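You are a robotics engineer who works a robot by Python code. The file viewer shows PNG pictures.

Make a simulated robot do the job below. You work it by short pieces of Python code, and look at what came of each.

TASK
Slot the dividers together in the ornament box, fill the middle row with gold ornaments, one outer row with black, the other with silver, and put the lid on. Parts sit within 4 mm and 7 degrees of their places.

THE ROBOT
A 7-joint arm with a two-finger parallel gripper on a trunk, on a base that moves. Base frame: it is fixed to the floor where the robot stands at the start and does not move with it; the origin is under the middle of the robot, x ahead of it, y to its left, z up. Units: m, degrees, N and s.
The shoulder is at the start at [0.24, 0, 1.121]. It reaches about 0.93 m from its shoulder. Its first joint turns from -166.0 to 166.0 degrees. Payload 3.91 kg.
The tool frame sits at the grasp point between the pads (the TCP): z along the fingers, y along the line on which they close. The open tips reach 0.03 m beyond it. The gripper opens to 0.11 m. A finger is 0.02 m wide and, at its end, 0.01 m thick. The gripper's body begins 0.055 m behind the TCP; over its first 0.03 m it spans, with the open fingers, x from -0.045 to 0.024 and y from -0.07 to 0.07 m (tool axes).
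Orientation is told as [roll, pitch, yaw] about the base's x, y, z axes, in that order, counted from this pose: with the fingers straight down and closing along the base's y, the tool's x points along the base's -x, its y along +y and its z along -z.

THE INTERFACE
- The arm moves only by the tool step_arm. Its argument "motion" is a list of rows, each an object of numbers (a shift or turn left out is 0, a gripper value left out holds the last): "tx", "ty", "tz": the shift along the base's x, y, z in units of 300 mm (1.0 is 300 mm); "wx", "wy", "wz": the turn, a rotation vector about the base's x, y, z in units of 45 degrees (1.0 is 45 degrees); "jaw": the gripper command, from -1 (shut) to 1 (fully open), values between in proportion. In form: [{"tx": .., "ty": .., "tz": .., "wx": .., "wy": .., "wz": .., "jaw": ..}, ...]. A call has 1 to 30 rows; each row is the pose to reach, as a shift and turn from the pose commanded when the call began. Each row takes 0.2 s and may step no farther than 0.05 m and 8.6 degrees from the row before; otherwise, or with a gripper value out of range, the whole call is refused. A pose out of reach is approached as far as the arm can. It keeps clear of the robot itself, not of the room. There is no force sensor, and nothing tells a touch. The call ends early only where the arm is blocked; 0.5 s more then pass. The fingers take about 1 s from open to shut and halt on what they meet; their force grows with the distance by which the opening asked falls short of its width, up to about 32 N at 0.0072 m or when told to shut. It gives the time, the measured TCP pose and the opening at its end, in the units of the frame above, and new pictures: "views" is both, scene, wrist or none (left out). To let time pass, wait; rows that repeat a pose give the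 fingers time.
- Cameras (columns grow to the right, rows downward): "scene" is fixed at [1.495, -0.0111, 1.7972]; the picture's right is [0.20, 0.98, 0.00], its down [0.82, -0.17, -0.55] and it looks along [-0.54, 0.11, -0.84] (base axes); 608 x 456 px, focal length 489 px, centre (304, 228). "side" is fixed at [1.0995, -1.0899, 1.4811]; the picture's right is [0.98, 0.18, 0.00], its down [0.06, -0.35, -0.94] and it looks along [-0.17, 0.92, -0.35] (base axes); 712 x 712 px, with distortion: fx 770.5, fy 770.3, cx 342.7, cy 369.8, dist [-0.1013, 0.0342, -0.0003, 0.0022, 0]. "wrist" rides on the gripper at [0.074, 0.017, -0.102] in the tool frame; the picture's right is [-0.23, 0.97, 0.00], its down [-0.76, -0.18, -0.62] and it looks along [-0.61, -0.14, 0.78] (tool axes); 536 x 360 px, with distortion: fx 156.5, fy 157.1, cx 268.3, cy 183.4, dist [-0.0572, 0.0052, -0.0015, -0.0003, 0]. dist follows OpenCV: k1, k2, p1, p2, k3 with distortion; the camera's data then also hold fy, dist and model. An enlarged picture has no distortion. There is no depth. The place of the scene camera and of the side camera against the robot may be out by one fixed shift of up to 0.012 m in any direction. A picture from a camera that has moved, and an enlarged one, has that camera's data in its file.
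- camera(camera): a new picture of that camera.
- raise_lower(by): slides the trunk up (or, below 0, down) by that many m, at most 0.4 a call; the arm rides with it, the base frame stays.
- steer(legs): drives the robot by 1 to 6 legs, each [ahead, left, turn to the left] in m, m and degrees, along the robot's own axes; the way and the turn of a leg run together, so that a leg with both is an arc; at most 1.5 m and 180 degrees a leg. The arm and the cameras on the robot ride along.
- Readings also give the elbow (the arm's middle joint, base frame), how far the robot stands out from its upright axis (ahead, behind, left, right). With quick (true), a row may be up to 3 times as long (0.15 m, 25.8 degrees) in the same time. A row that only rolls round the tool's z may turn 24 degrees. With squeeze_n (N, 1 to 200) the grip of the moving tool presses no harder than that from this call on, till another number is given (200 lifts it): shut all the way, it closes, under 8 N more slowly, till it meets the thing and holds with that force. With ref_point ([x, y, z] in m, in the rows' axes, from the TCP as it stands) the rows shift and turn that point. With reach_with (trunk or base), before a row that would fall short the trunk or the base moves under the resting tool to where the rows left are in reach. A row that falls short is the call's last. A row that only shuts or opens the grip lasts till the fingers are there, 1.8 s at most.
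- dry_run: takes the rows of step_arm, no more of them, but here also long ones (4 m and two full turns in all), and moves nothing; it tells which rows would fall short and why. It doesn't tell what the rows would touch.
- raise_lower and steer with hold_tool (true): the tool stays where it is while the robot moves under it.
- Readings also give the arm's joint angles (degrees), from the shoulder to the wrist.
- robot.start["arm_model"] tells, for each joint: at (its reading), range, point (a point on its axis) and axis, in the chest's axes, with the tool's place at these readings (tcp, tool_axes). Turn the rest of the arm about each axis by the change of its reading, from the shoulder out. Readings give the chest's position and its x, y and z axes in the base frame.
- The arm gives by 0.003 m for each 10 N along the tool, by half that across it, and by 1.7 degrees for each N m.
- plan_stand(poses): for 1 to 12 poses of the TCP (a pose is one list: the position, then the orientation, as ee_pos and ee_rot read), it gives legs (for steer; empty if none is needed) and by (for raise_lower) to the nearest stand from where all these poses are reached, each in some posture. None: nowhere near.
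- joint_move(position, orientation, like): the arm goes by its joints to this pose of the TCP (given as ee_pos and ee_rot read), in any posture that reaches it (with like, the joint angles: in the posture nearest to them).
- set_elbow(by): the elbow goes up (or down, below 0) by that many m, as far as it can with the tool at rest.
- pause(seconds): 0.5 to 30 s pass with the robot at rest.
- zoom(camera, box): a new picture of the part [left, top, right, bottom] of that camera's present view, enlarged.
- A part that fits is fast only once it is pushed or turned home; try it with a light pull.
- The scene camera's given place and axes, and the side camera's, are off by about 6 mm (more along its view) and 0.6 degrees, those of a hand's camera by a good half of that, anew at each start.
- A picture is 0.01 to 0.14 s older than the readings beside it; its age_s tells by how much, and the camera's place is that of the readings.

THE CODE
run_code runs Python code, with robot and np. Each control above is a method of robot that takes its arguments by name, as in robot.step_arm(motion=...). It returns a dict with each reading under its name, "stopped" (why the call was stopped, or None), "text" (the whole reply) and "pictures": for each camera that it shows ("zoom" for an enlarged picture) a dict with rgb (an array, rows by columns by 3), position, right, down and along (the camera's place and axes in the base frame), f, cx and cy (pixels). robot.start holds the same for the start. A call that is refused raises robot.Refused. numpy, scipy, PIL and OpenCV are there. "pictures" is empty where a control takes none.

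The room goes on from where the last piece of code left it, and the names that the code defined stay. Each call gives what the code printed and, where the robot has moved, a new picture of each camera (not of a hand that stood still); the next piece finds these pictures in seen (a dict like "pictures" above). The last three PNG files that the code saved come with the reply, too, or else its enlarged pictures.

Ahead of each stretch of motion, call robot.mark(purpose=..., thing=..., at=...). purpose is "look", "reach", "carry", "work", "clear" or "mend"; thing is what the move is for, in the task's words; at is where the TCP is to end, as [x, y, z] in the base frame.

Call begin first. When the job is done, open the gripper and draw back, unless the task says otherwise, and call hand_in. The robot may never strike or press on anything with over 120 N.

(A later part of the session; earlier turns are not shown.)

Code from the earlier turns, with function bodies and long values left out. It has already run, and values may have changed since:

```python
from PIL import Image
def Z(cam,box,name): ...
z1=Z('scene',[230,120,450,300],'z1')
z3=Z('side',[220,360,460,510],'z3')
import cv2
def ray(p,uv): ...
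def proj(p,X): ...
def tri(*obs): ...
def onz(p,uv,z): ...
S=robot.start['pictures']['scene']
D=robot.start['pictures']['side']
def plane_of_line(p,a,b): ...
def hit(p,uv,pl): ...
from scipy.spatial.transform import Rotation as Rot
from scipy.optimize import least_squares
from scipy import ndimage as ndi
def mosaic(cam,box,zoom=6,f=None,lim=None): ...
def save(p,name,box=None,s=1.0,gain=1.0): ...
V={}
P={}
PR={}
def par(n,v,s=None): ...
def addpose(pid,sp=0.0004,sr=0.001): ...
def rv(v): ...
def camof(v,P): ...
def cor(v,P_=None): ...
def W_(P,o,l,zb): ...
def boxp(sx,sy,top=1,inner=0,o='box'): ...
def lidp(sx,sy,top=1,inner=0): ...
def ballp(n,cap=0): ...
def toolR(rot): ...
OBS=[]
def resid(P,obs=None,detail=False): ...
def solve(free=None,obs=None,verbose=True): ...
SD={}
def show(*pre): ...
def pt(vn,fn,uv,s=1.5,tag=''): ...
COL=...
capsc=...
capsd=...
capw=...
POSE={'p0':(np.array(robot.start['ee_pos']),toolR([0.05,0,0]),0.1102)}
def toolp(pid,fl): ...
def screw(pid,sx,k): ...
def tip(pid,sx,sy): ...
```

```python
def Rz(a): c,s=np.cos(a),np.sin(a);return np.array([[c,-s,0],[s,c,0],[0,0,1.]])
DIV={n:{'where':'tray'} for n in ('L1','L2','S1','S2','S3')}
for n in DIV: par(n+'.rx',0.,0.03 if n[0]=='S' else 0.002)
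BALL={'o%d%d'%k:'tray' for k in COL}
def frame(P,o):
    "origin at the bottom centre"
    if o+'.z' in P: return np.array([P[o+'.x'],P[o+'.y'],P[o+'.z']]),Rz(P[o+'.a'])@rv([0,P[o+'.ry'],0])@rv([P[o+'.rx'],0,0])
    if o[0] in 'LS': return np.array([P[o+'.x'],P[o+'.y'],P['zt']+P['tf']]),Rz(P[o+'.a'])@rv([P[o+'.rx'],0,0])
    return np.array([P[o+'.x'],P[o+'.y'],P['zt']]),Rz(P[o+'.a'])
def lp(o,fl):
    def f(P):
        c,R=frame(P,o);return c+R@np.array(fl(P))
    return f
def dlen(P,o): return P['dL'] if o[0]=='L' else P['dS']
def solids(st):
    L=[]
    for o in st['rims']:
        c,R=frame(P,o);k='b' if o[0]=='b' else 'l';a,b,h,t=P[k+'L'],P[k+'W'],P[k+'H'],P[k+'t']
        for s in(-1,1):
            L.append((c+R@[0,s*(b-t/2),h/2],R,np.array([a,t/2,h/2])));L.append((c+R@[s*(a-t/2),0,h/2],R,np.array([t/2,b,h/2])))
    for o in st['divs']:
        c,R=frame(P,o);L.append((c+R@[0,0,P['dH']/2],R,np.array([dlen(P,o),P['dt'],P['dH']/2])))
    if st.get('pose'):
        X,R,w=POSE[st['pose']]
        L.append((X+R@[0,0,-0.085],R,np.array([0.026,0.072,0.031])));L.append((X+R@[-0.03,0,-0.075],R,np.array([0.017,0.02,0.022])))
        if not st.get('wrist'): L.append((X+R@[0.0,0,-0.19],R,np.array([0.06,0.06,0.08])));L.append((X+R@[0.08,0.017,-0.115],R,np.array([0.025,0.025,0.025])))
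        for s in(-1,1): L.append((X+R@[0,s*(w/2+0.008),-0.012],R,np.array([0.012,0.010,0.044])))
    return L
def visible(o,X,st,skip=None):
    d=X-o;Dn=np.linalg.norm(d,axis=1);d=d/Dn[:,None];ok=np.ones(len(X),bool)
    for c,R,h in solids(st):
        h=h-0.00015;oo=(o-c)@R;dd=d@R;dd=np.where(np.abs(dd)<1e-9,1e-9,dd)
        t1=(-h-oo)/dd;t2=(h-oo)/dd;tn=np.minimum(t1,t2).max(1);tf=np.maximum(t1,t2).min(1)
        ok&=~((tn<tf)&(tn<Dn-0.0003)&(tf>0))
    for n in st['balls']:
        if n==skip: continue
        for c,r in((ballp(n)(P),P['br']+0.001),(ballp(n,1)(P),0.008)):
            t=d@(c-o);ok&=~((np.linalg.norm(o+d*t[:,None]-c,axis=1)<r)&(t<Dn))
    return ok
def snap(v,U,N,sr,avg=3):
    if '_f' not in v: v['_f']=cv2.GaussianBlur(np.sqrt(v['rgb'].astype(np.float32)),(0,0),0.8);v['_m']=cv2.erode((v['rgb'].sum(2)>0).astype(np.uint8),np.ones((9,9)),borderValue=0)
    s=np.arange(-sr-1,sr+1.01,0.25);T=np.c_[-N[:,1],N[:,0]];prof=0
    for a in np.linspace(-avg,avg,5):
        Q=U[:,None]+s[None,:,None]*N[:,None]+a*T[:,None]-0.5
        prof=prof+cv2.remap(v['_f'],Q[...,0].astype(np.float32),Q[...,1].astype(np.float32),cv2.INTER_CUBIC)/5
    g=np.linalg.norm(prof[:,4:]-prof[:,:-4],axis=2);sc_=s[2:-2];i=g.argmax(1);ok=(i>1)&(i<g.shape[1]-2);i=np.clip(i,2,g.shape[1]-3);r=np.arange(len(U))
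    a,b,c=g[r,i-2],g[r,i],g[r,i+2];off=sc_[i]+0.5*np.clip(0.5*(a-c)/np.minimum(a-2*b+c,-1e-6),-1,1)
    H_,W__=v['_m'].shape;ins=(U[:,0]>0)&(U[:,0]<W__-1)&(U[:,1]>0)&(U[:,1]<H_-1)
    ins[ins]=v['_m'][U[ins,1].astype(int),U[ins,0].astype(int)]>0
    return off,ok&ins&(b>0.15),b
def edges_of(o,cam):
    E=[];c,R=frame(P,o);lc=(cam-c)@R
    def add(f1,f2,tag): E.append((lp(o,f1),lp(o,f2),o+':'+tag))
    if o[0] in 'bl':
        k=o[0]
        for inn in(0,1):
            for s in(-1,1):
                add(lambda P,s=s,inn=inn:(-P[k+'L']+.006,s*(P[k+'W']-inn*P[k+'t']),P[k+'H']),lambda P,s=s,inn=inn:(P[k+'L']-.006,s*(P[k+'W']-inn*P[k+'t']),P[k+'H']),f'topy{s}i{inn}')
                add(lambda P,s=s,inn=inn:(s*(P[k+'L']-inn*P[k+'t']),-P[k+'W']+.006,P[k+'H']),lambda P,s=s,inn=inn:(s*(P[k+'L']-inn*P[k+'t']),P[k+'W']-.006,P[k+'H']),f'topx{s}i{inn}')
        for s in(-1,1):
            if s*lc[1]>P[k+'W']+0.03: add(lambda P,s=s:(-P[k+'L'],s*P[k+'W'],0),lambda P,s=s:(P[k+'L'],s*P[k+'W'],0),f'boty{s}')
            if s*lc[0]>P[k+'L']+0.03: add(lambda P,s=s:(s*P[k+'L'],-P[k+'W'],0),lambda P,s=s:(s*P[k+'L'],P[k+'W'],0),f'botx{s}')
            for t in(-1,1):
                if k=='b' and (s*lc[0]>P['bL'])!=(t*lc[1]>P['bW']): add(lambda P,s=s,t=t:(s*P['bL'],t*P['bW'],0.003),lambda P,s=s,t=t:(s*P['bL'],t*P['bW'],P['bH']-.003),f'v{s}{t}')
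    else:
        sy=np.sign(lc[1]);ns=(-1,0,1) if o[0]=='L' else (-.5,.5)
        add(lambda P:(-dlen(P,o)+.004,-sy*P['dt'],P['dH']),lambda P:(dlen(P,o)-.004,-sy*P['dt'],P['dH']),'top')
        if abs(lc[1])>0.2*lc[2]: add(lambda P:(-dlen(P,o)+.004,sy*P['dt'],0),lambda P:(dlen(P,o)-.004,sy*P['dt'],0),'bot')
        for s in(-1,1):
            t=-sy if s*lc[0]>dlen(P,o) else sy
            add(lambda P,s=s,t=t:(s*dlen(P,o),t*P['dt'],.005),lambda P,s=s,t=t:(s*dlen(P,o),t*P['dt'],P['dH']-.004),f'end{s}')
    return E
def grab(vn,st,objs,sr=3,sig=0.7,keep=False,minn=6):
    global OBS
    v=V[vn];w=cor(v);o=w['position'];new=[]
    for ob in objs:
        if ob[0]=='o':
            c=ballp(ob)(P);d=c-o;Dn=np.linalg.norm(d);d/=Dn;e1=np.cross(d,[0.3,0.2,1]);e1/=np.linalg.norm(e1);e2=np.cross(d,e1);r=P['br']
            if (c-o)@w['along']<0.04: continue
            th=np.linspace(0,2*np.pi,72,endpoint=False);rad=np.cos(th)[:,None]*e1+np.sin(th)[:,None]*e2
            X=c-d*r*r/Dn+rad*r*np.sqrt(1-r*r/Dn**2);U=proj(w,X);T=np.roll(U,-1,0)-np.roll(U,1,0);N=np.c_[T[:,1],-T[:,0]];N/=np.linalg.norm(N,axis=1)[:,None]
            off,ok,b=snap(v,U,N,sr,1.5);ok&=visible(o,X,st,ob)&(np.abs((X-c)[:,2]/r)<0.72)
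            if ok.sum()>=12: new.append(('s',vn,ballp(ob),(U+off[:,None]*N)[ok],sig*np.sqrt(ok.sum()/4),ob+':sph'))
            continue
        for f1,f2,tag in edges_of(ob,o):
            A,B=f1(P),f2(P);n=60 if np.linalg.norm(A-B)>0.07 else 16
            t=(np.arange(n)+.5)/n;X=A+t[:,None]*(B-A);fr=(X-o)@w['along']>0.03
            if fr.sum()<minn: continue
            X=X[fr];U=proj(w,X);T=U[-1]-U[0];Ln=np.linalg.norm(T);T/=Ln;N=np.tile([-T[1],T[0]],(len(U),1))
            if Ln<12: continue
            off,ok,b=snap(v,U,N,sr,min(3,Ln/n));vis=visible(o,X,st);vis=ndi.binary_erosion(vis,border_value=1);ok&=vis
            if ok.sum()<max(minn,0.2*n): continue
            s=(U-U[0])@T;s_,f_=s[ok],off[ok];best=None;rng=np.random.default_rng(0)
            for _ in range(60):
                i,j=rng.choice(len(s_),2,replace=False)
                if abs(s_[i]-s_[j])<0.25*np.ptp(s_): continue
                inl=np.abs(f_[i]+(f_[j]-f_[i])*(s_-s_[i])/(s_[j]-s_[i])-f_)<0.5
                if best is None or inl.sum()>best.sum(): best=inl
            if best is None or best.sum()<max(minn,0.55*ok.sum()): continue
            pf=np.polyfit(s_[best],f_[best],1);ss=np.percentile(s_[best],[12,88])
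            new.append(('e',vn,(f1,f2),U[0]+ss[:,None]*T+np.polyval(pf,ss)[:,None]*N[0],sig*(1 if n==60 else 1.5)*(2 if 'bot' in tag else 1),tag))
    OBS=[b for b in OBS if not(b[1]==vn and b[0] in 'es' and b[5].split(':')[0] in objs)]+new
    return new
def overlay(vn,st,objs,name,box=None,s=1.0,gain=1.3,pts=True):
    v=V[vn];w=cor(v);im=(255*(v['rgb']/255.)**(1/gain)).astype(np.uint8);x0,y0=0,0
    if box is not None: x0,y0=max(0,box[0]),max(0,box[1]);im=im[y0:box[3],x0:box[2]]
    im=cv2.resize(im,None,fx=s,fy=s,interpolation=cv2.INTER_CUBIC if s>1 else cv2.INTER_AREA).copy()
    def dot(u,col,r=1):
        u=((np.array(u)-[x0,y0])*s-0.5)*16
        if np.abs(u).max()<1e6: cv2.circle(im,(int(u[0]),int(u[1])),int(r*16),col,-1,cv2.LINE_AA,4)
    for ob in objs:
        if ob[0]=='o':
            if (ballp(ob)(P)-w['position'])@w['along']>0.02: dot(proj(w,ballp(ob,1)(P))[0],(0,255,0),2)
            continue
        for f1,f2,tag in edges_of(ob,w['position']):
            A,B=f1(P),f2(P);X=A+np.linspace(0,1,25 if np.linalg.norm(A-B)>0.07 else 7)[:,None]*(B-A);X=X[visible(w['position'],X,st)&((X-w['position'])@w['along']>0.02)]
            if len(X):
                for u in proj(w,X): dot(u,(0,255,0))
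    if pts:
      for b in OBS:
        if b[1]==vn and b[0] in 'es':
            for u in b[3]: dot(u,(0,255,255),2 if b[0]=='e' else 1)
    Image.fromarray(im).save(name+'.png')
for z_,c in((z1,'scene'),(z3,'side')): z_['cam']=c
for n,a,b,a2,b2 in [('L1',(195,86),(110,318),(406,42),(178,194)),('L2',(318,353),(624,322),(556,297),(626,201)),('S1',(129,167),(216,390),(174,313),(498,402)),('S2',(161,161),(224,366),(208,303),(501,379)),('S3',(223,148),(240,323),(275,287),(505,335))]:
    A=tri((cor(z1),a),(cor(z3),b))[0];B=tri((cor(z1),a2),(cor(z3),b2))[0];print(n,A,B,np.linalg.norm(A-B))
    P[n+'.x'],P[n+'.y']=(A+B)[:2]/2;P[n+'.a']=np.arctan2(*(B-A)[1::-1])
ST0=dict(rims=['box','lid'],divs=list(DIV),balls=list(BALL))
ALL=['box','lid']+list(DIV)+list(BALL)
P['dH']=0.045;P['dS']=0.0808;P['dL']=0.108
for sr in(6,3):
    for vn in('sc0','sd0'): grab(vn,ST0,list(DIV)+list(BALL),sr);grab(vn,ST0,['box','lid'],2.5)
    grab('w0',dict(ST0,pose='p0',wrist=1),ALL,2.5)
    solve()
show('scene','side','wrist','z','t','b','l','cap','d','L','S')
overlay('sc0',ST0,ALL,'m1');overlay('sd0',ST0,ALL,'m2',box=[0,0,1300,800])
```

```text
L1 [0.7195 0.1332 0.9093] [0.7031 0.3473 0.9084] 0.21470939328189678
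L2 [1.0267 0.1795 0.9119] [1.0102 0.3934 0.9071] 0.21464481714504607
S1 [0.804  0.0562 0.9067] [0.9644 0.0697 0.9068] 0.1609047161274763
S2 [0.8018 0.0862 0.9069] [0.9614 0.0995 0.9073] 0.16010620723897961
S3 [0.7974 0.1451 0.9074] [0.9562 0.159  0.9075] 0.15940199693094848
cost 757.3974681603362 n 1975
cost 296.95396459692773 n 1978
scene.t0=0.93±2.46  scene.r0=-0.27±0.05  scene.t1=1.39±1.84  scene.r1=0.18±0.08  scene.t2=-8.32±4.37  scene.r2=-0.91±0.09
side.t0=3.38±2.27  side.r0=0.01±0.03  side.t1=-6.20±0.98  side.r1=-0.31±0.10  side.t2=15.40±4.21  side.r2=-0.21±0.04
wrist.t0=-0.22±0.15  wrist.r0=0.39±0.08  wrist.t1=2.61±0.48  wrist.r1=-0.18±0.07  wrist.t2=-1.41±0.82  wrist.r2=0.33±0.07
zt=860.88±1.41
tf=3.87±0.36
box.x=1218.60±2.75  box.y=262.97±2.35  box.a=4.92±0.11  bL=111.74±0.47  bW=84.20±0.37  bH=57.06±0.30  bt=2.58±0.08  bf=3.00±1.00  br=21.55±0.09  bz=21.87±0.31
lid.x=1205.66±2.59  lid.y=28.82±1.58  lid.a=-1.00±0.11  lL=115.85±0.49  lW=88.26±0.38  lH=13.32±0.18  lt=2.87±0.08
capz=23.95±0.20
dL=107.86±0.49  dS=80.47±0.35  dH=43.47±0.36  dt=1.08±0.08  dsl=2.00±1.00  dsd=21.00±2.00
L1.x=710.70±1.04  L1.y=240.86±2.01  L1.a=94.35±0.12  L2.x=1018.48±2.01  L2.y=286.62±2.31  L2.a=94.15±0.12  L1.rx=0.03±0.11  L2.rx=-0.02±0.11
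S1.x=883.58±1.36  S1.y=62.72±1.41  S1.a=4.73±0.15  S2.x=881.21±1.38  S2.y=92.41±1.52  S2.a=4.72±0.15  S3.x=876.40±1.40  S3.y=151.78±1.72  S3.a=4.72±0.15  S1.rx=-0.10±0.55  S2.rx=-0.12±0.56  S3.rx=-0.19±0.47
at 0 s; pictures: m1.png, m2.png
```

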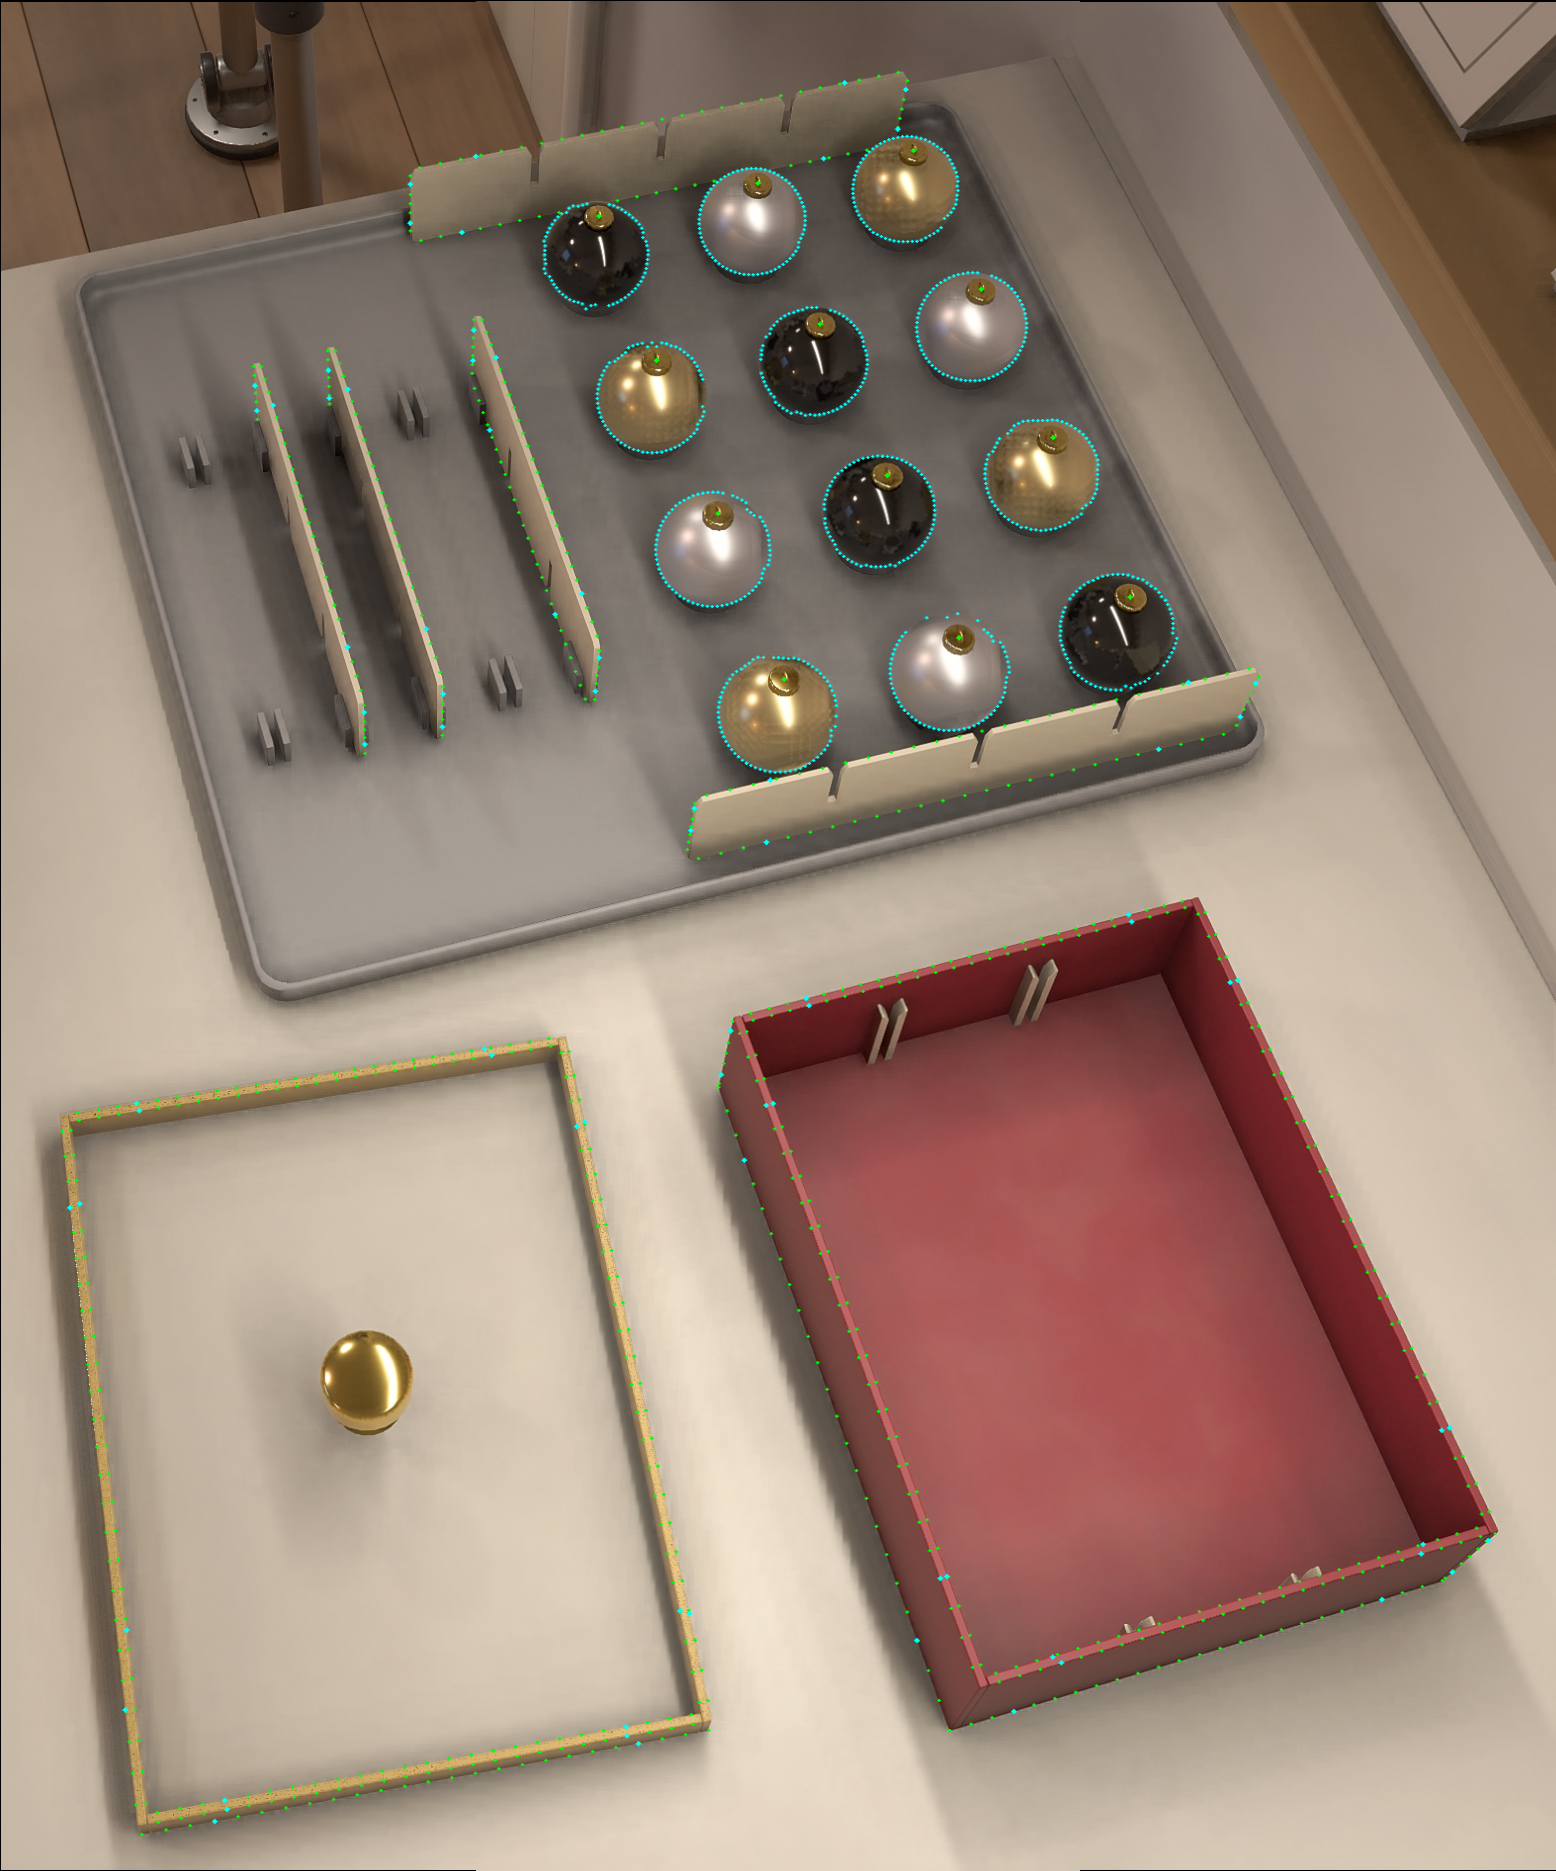

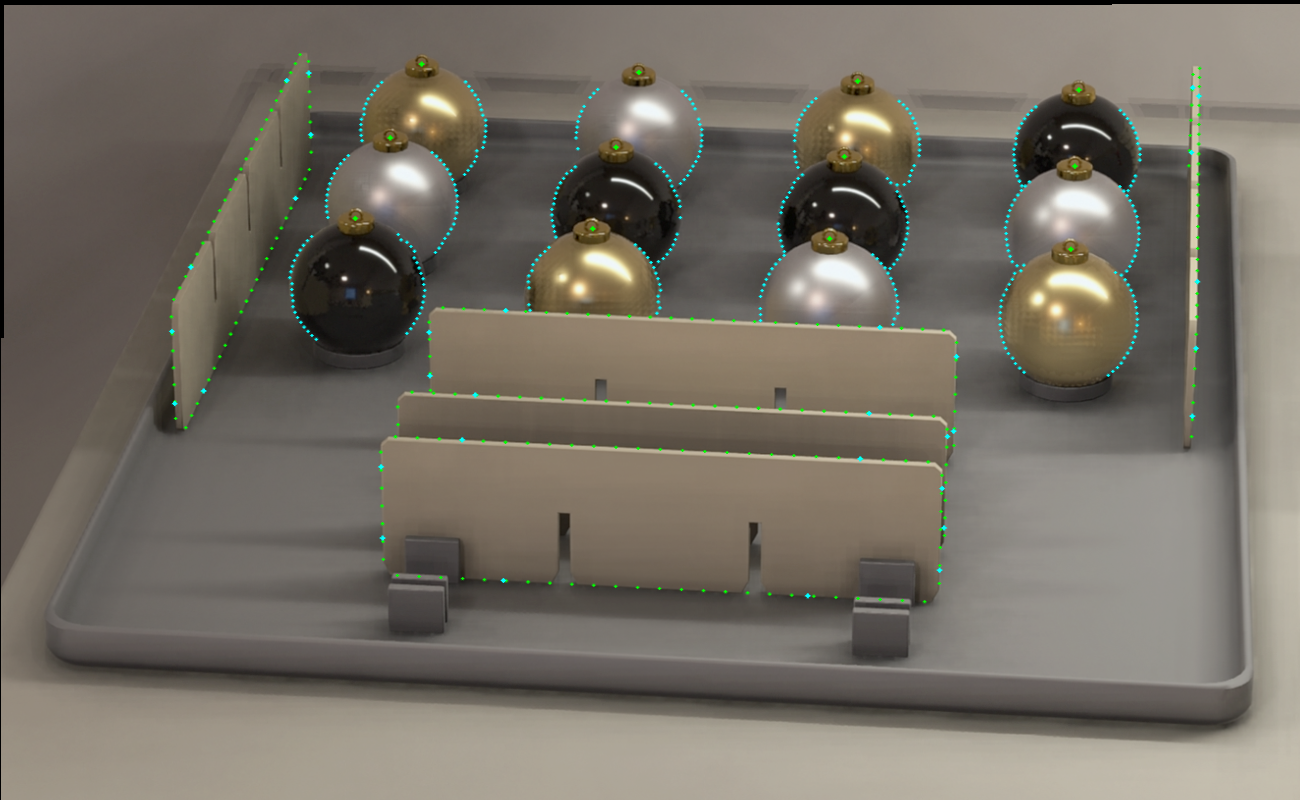

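```python
S['cam']='scene';D['cam']='side'
e1=onz(cor(S),(171,182),P['zt']);e2=onz(cor(S),(217,455),P['zt']);e3=onz(cor(D),(711,569),P['zt']);print(e1,e2,e3,np.degrees(np.arctan2(*(e2-e1)[1::-1])))
print('wall',onz(cor(S),(412,135),P['zt']),onz(cor(S),(570,455),P['zt']))
o,d1=ray(cor(S),(365,0));pl=plane_of_line(cor(S),(365,0),(608,356));print('shelf',hit(cor(D),(240,171),pl),hit(cor(D),(711,178),pl))
for n in BALL: print(n,COL[int(n[1]),int(n[2])],ballp(n)(P))
AM=robot.start['arm_model']
def fk(q):
    T=np.eye(4);pts=[]
    for i in range(7):
        p=np.array(AM['point'][i]);R=rv(np.array(AM['axis'][i])*np.radians(q[i]-AM['at'][i]));M=np.eye(4);M[:3,:3]=R;M[:3,3]=p-R@p;T=T@M;pts.append(T[:3,:3]@p+T[:3,3])
    return T[:3,:3]@AM['tcp']+T[:3,3],T[:3,:3]@np.array(AM['tool_axes']).T,np.array(pts)
LO,HI=np.array(AM['range']).T
def ik(X,R,q0,stand,zc=1.1204):
    Rb=Rz(np.radians(stand[2]));ch=np.array([stand[0],stand[1],zc])+Rb@[0.139,0,0]
    Xc=Rb.T@(X-ch);Rc=Rb.T@R
    def f(q):
        x,r,_=fk(q);return np.r_[(x-Xc)*1000,Rot.from_matrix(r@Rc.T).as_rotvec()*300,(q-q0)*0.01]
    s=least_squares(f,np.clip(q0,LO+.1,HI-.1),bounds=(LO,HI));return s.x,np.linalg.norm(s.fun[:6]),fk(s.x)[2]@Rb.T+ch
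ya=4.5;u_=np.array([np.cos(np.radians(ya)),np.sin(np.radians(ya))]);v_=np.array([-u_[1],u_[0]])
c=e1[:2]+u_*((np.array([1.015,0.327])-e1[:2])@u_)-v_*0.375;stand=(c[0],c[1],90+ya);print(stand)
q=np.array(AM['at'])
for nm,X,yw in [('L2',(1.018,0.287,1.0),94),('L2',(1.018,0.287,0.915),94),('box',(1.216,0.29,1.0),5),('L1',(0.711,0.241,0.915),94),('L1',(0.711,0.241,1.0),94),('box',(1.216,0.24,1.0),5),('S',(0.88,0.06,0.92),5),('box',(1.27,0.27,1.0),95),('o02',(0.745,0.33,0.915),5),('cell',(1.296,0.324,0.99),5),('lid',(1.2,0.03,0.92),5)]:
    q,e,pts=ik(np.array(X),toolR([0,0,yw]),q,stand);print(nm,yw,q.round(0),round(e,2),pts[3])
```

```text
[ 0.7121 -0.1781  0.8609] [ 1.3429 -0.1262  0.8609] [ 1.4397 -0.1206  0.8609] 4.7058218732843855
wall [0.6684 0.4499 0.8609] [1.4608 0.4884 0.8609]
shelf [0.6801 0.2165 1.3412] [1.4722 0.3217 1.3406]
o00 K [0.7581 0.203  0.8866]
o01 S [0.7527 0.2705 0.8866]
o02 G [0.7471 0.3377 0.8866]
o10 G [0.834  0.2091 0.8866]
o11 K [0.828  0.2766 0.8866]
o12 S [0.8226 0.3441 0.8866]
o20 S [0.909  0.2154 0.8866]
o21 K [0.9035 0.2828 0.8866]
o22 G [0.8979 0.3502 0.8866]
o30 G [0.9846 0.2214 0.8866]
o31 S [0.9789 0.2889 0.8866]
o32 K [0.9734 0.3563 0.8866]
(np.float64(1.0820686159006712), np.float64(-0.5251875650057896), 94.5)
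L2 94 [  42.   95.  -83.   84.  -86.   98. -137.] 0.0 [1.2546 0.0181 1.1548]
L2 94 [  43.   89.  -88.   86.  -92.   91. -137.] 0.0 [1.2588 0.0172 1.112 ]
box 5 [ 59.  96. -84.  78. -86.  97. -70.] 0.0 [ 1.3331 -0.0491  1.159 ]
L1 94 [   5.   90.  -89.   69.  -91.   90. -116.] 0.0 [1.0315 0.0733 1.1179]
L1 94 [   4.   96.  -85.   67.  -86.   97. -117.] 0.0 [1.027  0.0707 1.1605]
box 5 [ 66.  95. -82.  91. -85.  98. -65.] 0.0 [ 1.3626 -0.0866  1.1537]
S 5 [ 39.  89. -89. 126. -90.  92.  -4.] 0.0 [1.2401 0.0285 1.1123]
box 95 [  64.   93.  -81.   79.  -88.   99. -165.] 0.01 [ 1.3563 -0.0764  1.1468]
o02 5 [ -1.  88. -85.  44. -95.  92. -46.] 0.0 [0.9941 0.068  1.111 ]
cell 5 [ 55.  92. -81.  60. -93.  99. -86.] 0.0 [ 1.3198 -0.0327  1.1396]
lid 5 [ 95.  84. -86. 134. -92.  97. -51.] 0.0 [ 1.4214 -0.2528  1.0825]
at 0 s; pictures: none, as the robot has not moved
```

```python
def leg_to(cur,goal):
    th=np.radians(goal[2]-cur[2]);d=Rz(-np.radians(cur[2]))[:2,:2]@(np.array(goal[:2])-cur[:2])
    Vm=np.array([[np.sin(th),-(1-np.cos(th))],[1-np.cos(th),np.sin(th)]])/th
    a=np.linalg.solve(Vm,d);return np.array([a[0],a[1],np.degrees(th)])
lg=leg_to(np.array(robot.start['robot x, y, heading']),stand);print(lg)
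robot.mark(purpose='reach',thing='long divider',at=[1.25,0.085,1.134])
r=robot.steer(legs=[[float(x) for x in lg*0.42]]);print(r['text'])
```

```text
[ 0.3882 -1.2915 94.3   ]
t: 4.4
ee_pos: [0.9208, -0.2129, 1.1334]
ee_rot: [0.0, 0.0, 40.1]
gripper_width: 0.1102
joint angles: [88.1, 101.7, -64.2, 110.0, -69.1, 109.3, -151.8]
elbow: [0.7646, -0.5102, 1.2076]
trunk travel left (down, up): [-0.636, 0.047]
robot x, y, heading: [0.325, -0.4279, 40.2]
stands out: [0.643, 0.34, 0.34, 0.418]
chest position: [0.432, -0.339, 1.1219]
chest axes: [[0.7633, 0.646, 0.0001], [-0.646, 0.7633, 0.0005], [0.0002, -0.0005, 1.0]]
at 4 s; pictures: scene, wrist, side
```

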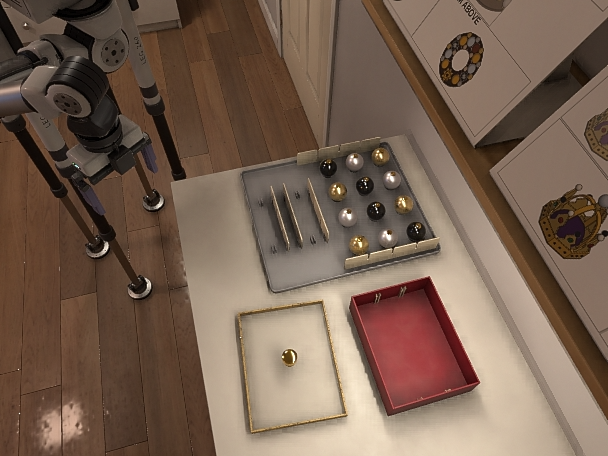

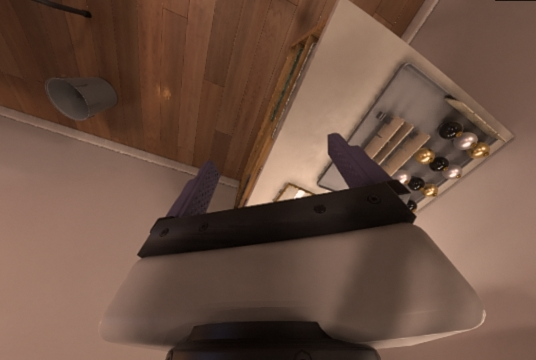

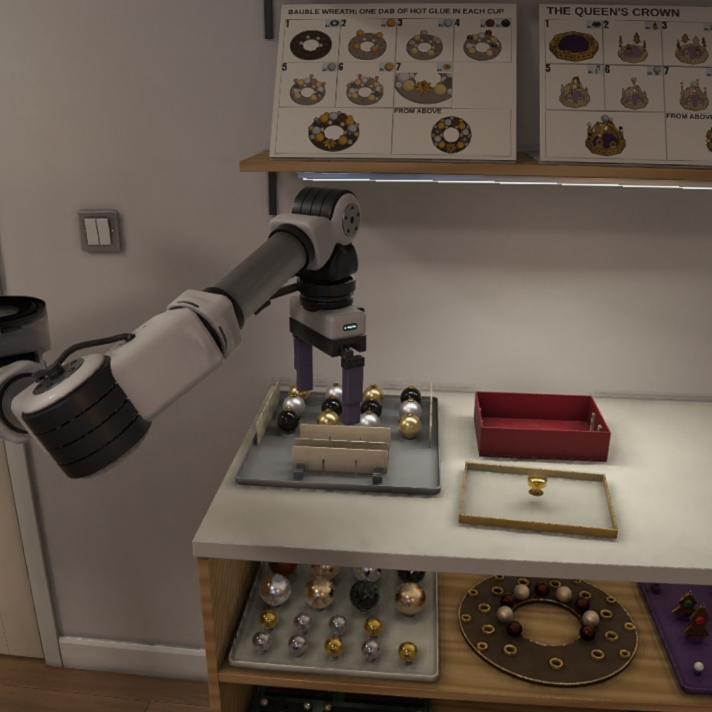

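```python
LOG=[robot.start,r]
def regpose(pid,r):
    POSE[pid]=(np.array(r['ee_pos']),toolR(r['ee_rot']),r['gripper_width']);addpose(pid,0.0006,0.001)
regpose('p1',r)
V['w1']=mosaic('wrist',[300,55,520,225],zoom=4,f=560);V['w1']['pid']='p1'
V['scg1']=mosaic('scene',[66,135,168,215],f=2900)
V['sdg1']=mosaic('side',[275,308,393,426],f=4500)
def marks(vn,fns,name,s=1,gain=1.8,box=None):
    v=V[vn];im=(255*(v['rgb']/255.)**(1/gain)).astype(np.uint8);x0=y0=0
    if box is not None: x0,y0=box[:2];im=im[y0:box[3],x0:box[2]]
    im=cv2.resize(im,None,fx=s,fy=s,interpolation=cv2.INTER_CUBIC).copy()
    for k,f_ in fns.items():
        u=(proj(cor(v),f_(P))[0]-[x0,y0])*s;print(vn,k,u.round(1),end='; ');cv2.circle(im,(int(u[0]*16-8),int(u[1]*16-8)),20,(0,255,0),-1,cv2.LINE_AA,4)
    print();Image.fromarray(im).save(name+'.png')
def gf(pid,sx): 
    d={f's{k}':screw(pid,sx,k) for k in(-2,-1,1,2)};d.update({f't{a}{b}':tip(pid,a,b) for a in(-1,1) for b in(-1,1)});return d
marks('scg1',gf('p1',-1),'m1',2);marks('sdg1',gf('p1',1),'m2',1.5)
overlay('w1',dict(ST0,pose='p1',wrist=1),ALL,'m3',s=1.5)
for x in LOG:
    X,R,_=fk(x['joint angles']);A=np.array(x['chest axes']).T
    print(np.array(x['chest position'])+A@X-x['ee_pos'])
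Rt=POSE['p1'][1];print(Rt.T@(V['w1']['position']-POSE['p1'][0]),Rt.T@np.c_[V['w1']['right'],V['w1']['down'],V['w1']['along']])
Rt=POSE['p0'][1];print(Rt.T@(V['w0']['position']-POSE['p0'][0]),Rt.T@np.c_[V['w0']['right'],V['w0']['down'],V['w0']['along']])
```

```text
wrist 6 tiles (742, 950, 3) f 560
scene 4 tiles (474, 607, 3) f 2900
side 1 tiles (696, 696, 3) f 4500
scg1 s-2 [365.9 533.5]; scg1 s-1 [490.6 440.2]; scg1 s1 [782.9 221.5]; scg1 s2 [898.3 135.1]; scg1 t-1-1 [471.6 929.7]; scg1 t-11 [1051.1  470.6]; scg1 t1-1 [388.9 862.4]; scg1 t11 [968.7 410.1]; 
sdg1 s-2 [468.5 360.1]; sdg1 s-1 [394.  315.8]; sdg1 s1 [223.7 214.5]; sdg1 s2 [158.1 175.5]; sdg1 t-1-1 [719.4 996.2]; sdg1 t-11 [339.7 726.5]; sdg1 t1-1 [ 597.7 1024.8]; sdg1 t11 [225.7 750.1]; 
[-0.0006  0.0002  0.0001]
[-0.0004  0.0008  0.0026]
[ 0.0726  0.0171 -0.1031] [[-0.2264 -0.762  -0.6066]
 [ 0.974  -0.1769 -0.1412]
 [ 0.0003 -0.623   0.7823]]
[ 0.0731  0.0166 -0.1022] [[-0.2274 -0.7606 -0.608 ]
 [ 0.9738 -0.1775 -0.1422]
 [ 0.0003 -0.6245  0.7811]]
at 4 s; pictures: m1.png, m2.png, m3.png
```

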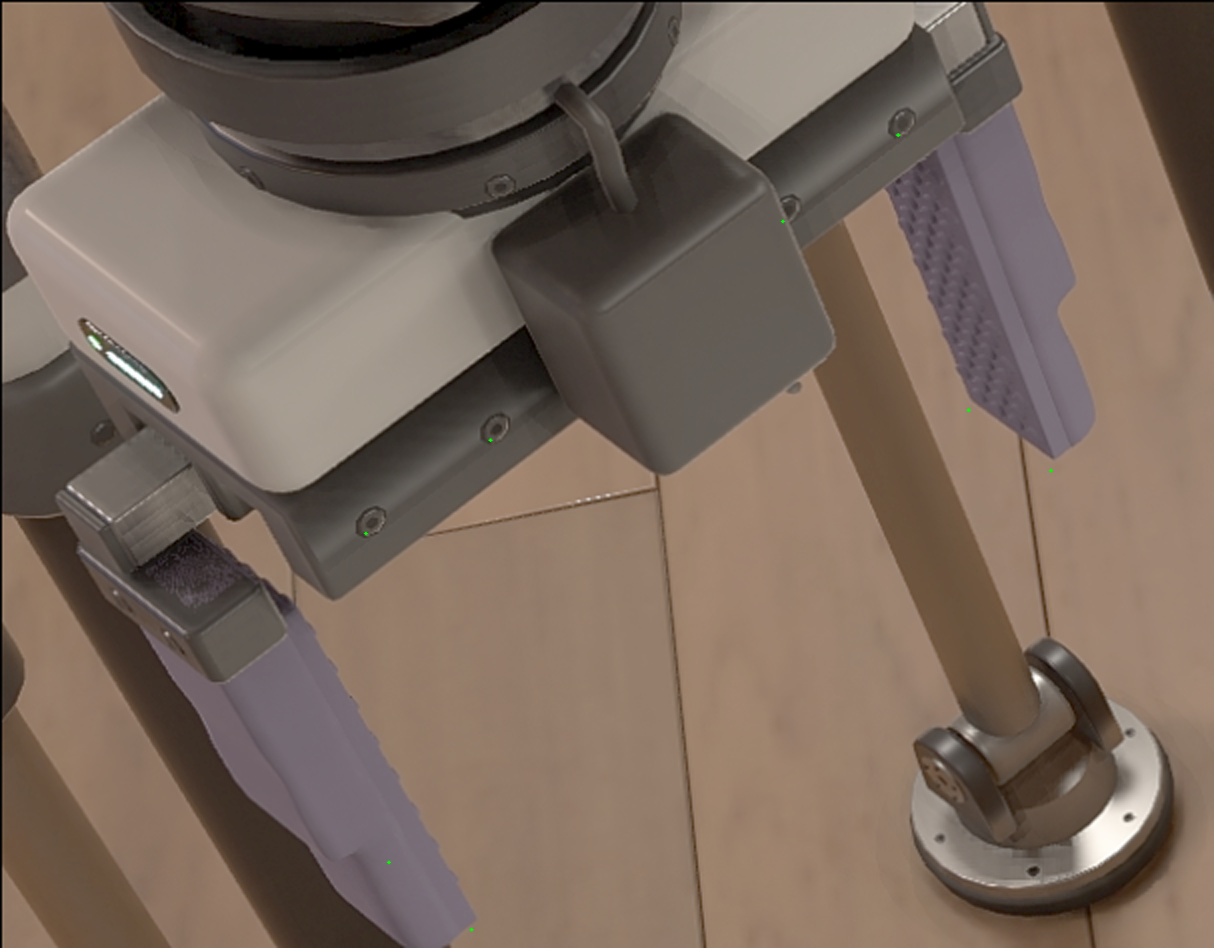

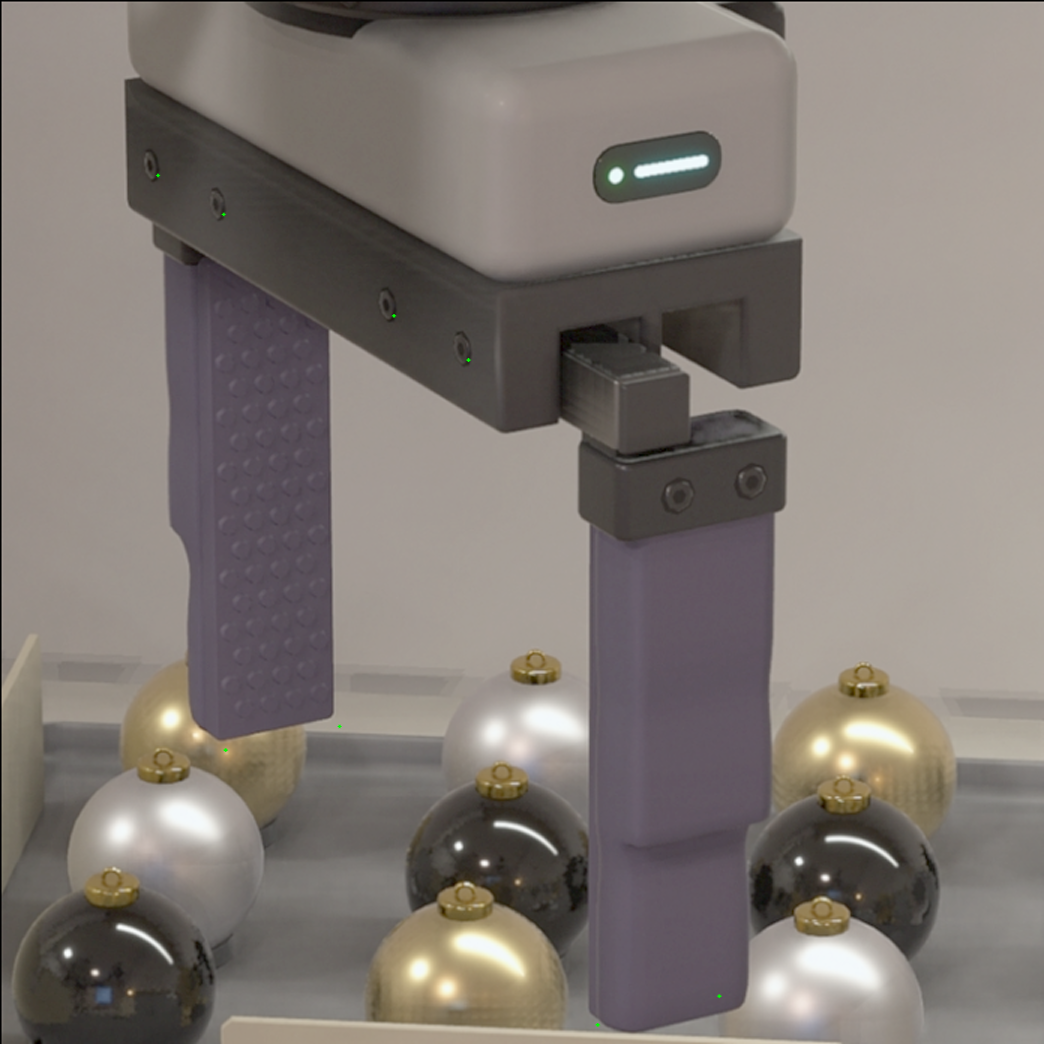

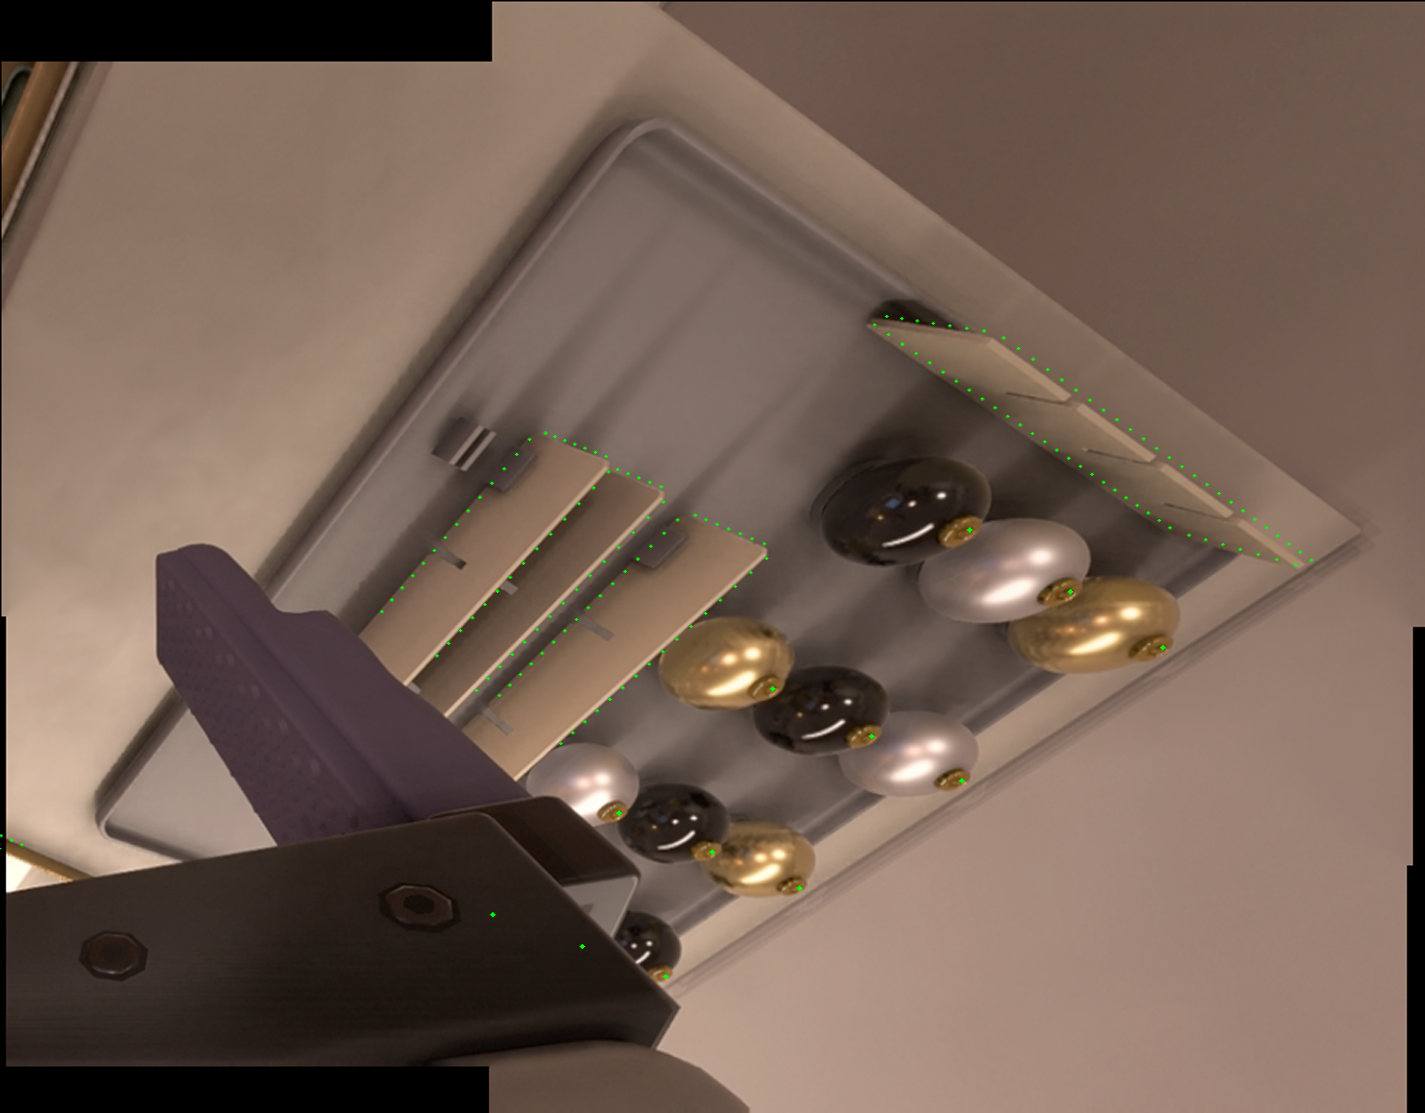

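```python
def camR(p):
    u,s,vt=np.linalg.svd(np.c_[p['right'],p['down'],p['along']]);return u@vt
M0=Rot.from_matrix([POSE[a][1].T@camR(V[b]) for a,b in(('p0','w0'),('p1','w1'))]).mean().as_matrix();m0=np.array([0.0736,0.017,-0.1022])
def toolpose(p):
    R=camR(p)@M0.T;return np.array(p['position'])-R@m0,R
def regpose(pid,p,w):
    X,R=toolpose(p);POSE[pid]=(X,R,w);addpose(pid,0.0003,0.0006)
regpose('p0',V['w0'],0.1102);regpose('p1',V['w1'],0.1102);addpose('m',0.0004,0.001)
def truetool(pid,P):
    X,R,w=POSE[pid];c=X+R@m0;dR=rv([P[f'{pid}.r{i}'] for i in range(3)])
    X=c+np.array([P[f'{pid}.t{i}'] for i in range(3)])+dR@(X-c);R=dR@R
    return X+R@np.array([P[f'm.t{i}'] for i in range(3)]),R@rv([P[f'm.r{i}'] for i in range(3)])
def toolp(pid,fl):
    def f(P):
        X,R=truetool(pid,P);return X+R@np.array(fl(P,POSE[pid][2]))
    return f
OBS=[b for b in OBS if b[5]!='g']
for k,uv in zip((-2,-1,1,2),[(243,508),(373,494),(686,461),(813,447)]): pt('scg',screw('p0',-1,k),np.array(uv)/2,0.8,'g')
for k,uv in zip((-2,-1),[(519,380),(592,336)]): pt('sdg',screw('p0',-1,k),np.array(uv)/1.5,1,'g')
for k,uv in zip((-2,-1,1,2),[(160,470),(324,444),(791,371),(1017,335)]): pt('w0f',screw('p0',1,k),uv,1.5,'g')
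for s,uv in [((-1,-1),(381,916)),((1,-1),(384,853)),((-1,1),(1014,844))]: pt('scg',tip('p0',*s),np.array(uv)/2,1.5,'g')
for s,uv in [((1,1),(727,744)),((-1,1),(839,751)),((-1,-1),(473,1029))]: pt('sdg',tip('p0',*s),np.array(uv)/1.5,1.5,'g')
for s,uv in [((1,-1),(362,179)),((-1,-1),(395,240)),((1,1),(823,76)),((-1,1),(823,151))]: pt('w0f',tip('p0',*s),uv,1.5,'g')
for k,uv in zip((-2,-1,2),[(371,522),(495,428),(902,123)]): pt('scg1',screw('p1',-1,k),np.array(uv)/2,0.8,'g')
for k,uv in zip((-2,-1,1,2),[(462,348),(387,304),(217,203),(151,164)]): pt('sdg1',screw('p1',1,k),np.array(uv)/1.5,1,'g')
for s,uv in [((-1,-1),(476,918)),((-1,1),(1056,459)),((1,1),(973,398))]: pt('scg1',tip('p1',*s),np.array(uv)/2,1.5,'g')
for s,uv in [((1,1),(219,739)),((-1,1),(333,715))]: pt('sdg1',tip('p1',*s),np.array(uv)/1.5,1.5,'g')
solve();grab('w1',dict(ST0,pose='p1',wrist=1),ALL,5);solve();grab('w1',dict(ST0,pose='p1',wrist=1),ALL,2.5);solve()
show('scene','side','wrist','z','b','lid','d','L','g.','m.','p0','p1')
for ob,rr in zip(OBS,resid(P,detail=True)):
    if ob[0]!='s' and np.abs(rr).max()>2*ob[4]: print(ob[1],ob[5],ob[3][0],rr)
```

```text
cost 300.26159918299084 n 2014
cost 351.82524778504666 n 2313
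cost 336.2612440097152 n 2306
scene.t0=2.30±1.19  scene.r0=-0.30±0.04  scene.t1=2.61±0.91  scene.r1=0.16±0.06  scene.t2=-12.18±1.78  scene.r2=-0.91±0.06
side.t0=4.98±1.26  side.r0=0.01±0.03  side.t1=-5.87±0.90  side.r1=-0.31±0.06  side.t2=11.62±1.81  side.r2=-0.21±0.03
wrist.t0=-0.53±0.41  wrist.r0=0.35±0.06  wrist.t1=2.98±0.58  wrist.r1=-0.17±0.05  wrist.t2=-1.55±0.71  wrist.r2=0.32±0.06
zt=859.68±0.96
box.x=1221.29±0.97  box.y=264.46±0.94  box.a=4.92±0.07  bL=112.14±0.19  bW=84.51±0.17  bH=57.26±0.20  bt=2.59±0.08  bf=3.00±1.00  br=21.62±0.04  bz=21.92±0.29
lid.x=1208.32±0.87  lid.y=29.42±0.70  lid.a=-1.00±0.07
dL=108.24±0.26  dS=80.73±0.16  dH=43.58±0.31  dt=1.09±0.08  dsl=2.00±1.00  dsd=21.00±2.00
L1.x=711.63±0.61  L1.y=242.15±0.79  L1.a=94.33±0.08  L2.x=1020.46±0.77  L2.y=288.14±0.90  L2.a=94.14±0.09  L1.rx=0.03±0.11  L2.rx=-0.02±0.11
g.xs=23.32±0.14  g.zs=-63.64±0.70  g.s1=25.19±0.10  g.s2=45.85±0.13  g.e=0.75±0.15  g.w=9.51±0.12  g.tip=30.28±0.67
m.t0=0.11±0.37  m.r0=0.01±0.04  m.t1=0.07±0.39  m.r1=-0.01±0.05  m.t2=0.08±0.40  m.r2=-0.01±0.05
p0.t0=0.04±0.29  p0.r0=-0.03±0.03  p0.t1=0.04±0.27  p0.r1=0.01±0.03  p0.t2=-0.25±0.23  p0.r2=-0.02±0.03
p1.t0=-0.06±0.29  p1.r0=0.03±0.03  p1.t1=-0.06±0.27  p1.r1=0.01±0.03  p1.t2=0.24±0.23  p1.r2=0.02±0.03
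sd0 c 2307.0 [1.702  3.1351]
sd0 lid:topx-1i1 [1378.7909  782.4682] [1.4133 0.4377]
w1 S2:top [419.278  351.6226] [2.5522 2.5748]
at 4 s; pictures: none, as the robot has not moved
```

```python
lg=leg_to(np.array(r['robot x, y, heading']),stand);print(lg)
robot.mark(purpose='reach',thing='long divider',at=[1.25,0.085,1.134])
r=robot.steer(legs=[[float(x) for x in lg]]);print(r['text']);LOG.append(r)
```

```text
[ 0.2095 -0.7644 54.3   ]
t: 10.5
ee_pos: [1.2389, 0.096, 1.135]
ee_rot: [0.1, 0.0, 95.1]
gripper_width: 0.1102
joint angles: [88.1, 101.7, -64.2, 110.0, -69.1, 109.3, -151.8]
elbow: [1.3937, -0.2012, 1.2087]
trunk travel left (down, up): [-0.636, 0.047]
robot x, y, heading: [1.0727, -0.5168, 95.1]
stands out: [0.644, 0.34, 0.34, 0.419]
chest position: [1.0602, -0.3755, 1.1203]
chest axes: [[-0.0891, 0.996, 0.0001], [-0.996, -0.0891, 0.0008], [0.0008, 0.0, 1.0]]
cut short: leg 1
at 10 s; pictures: scene, wrist, side
```

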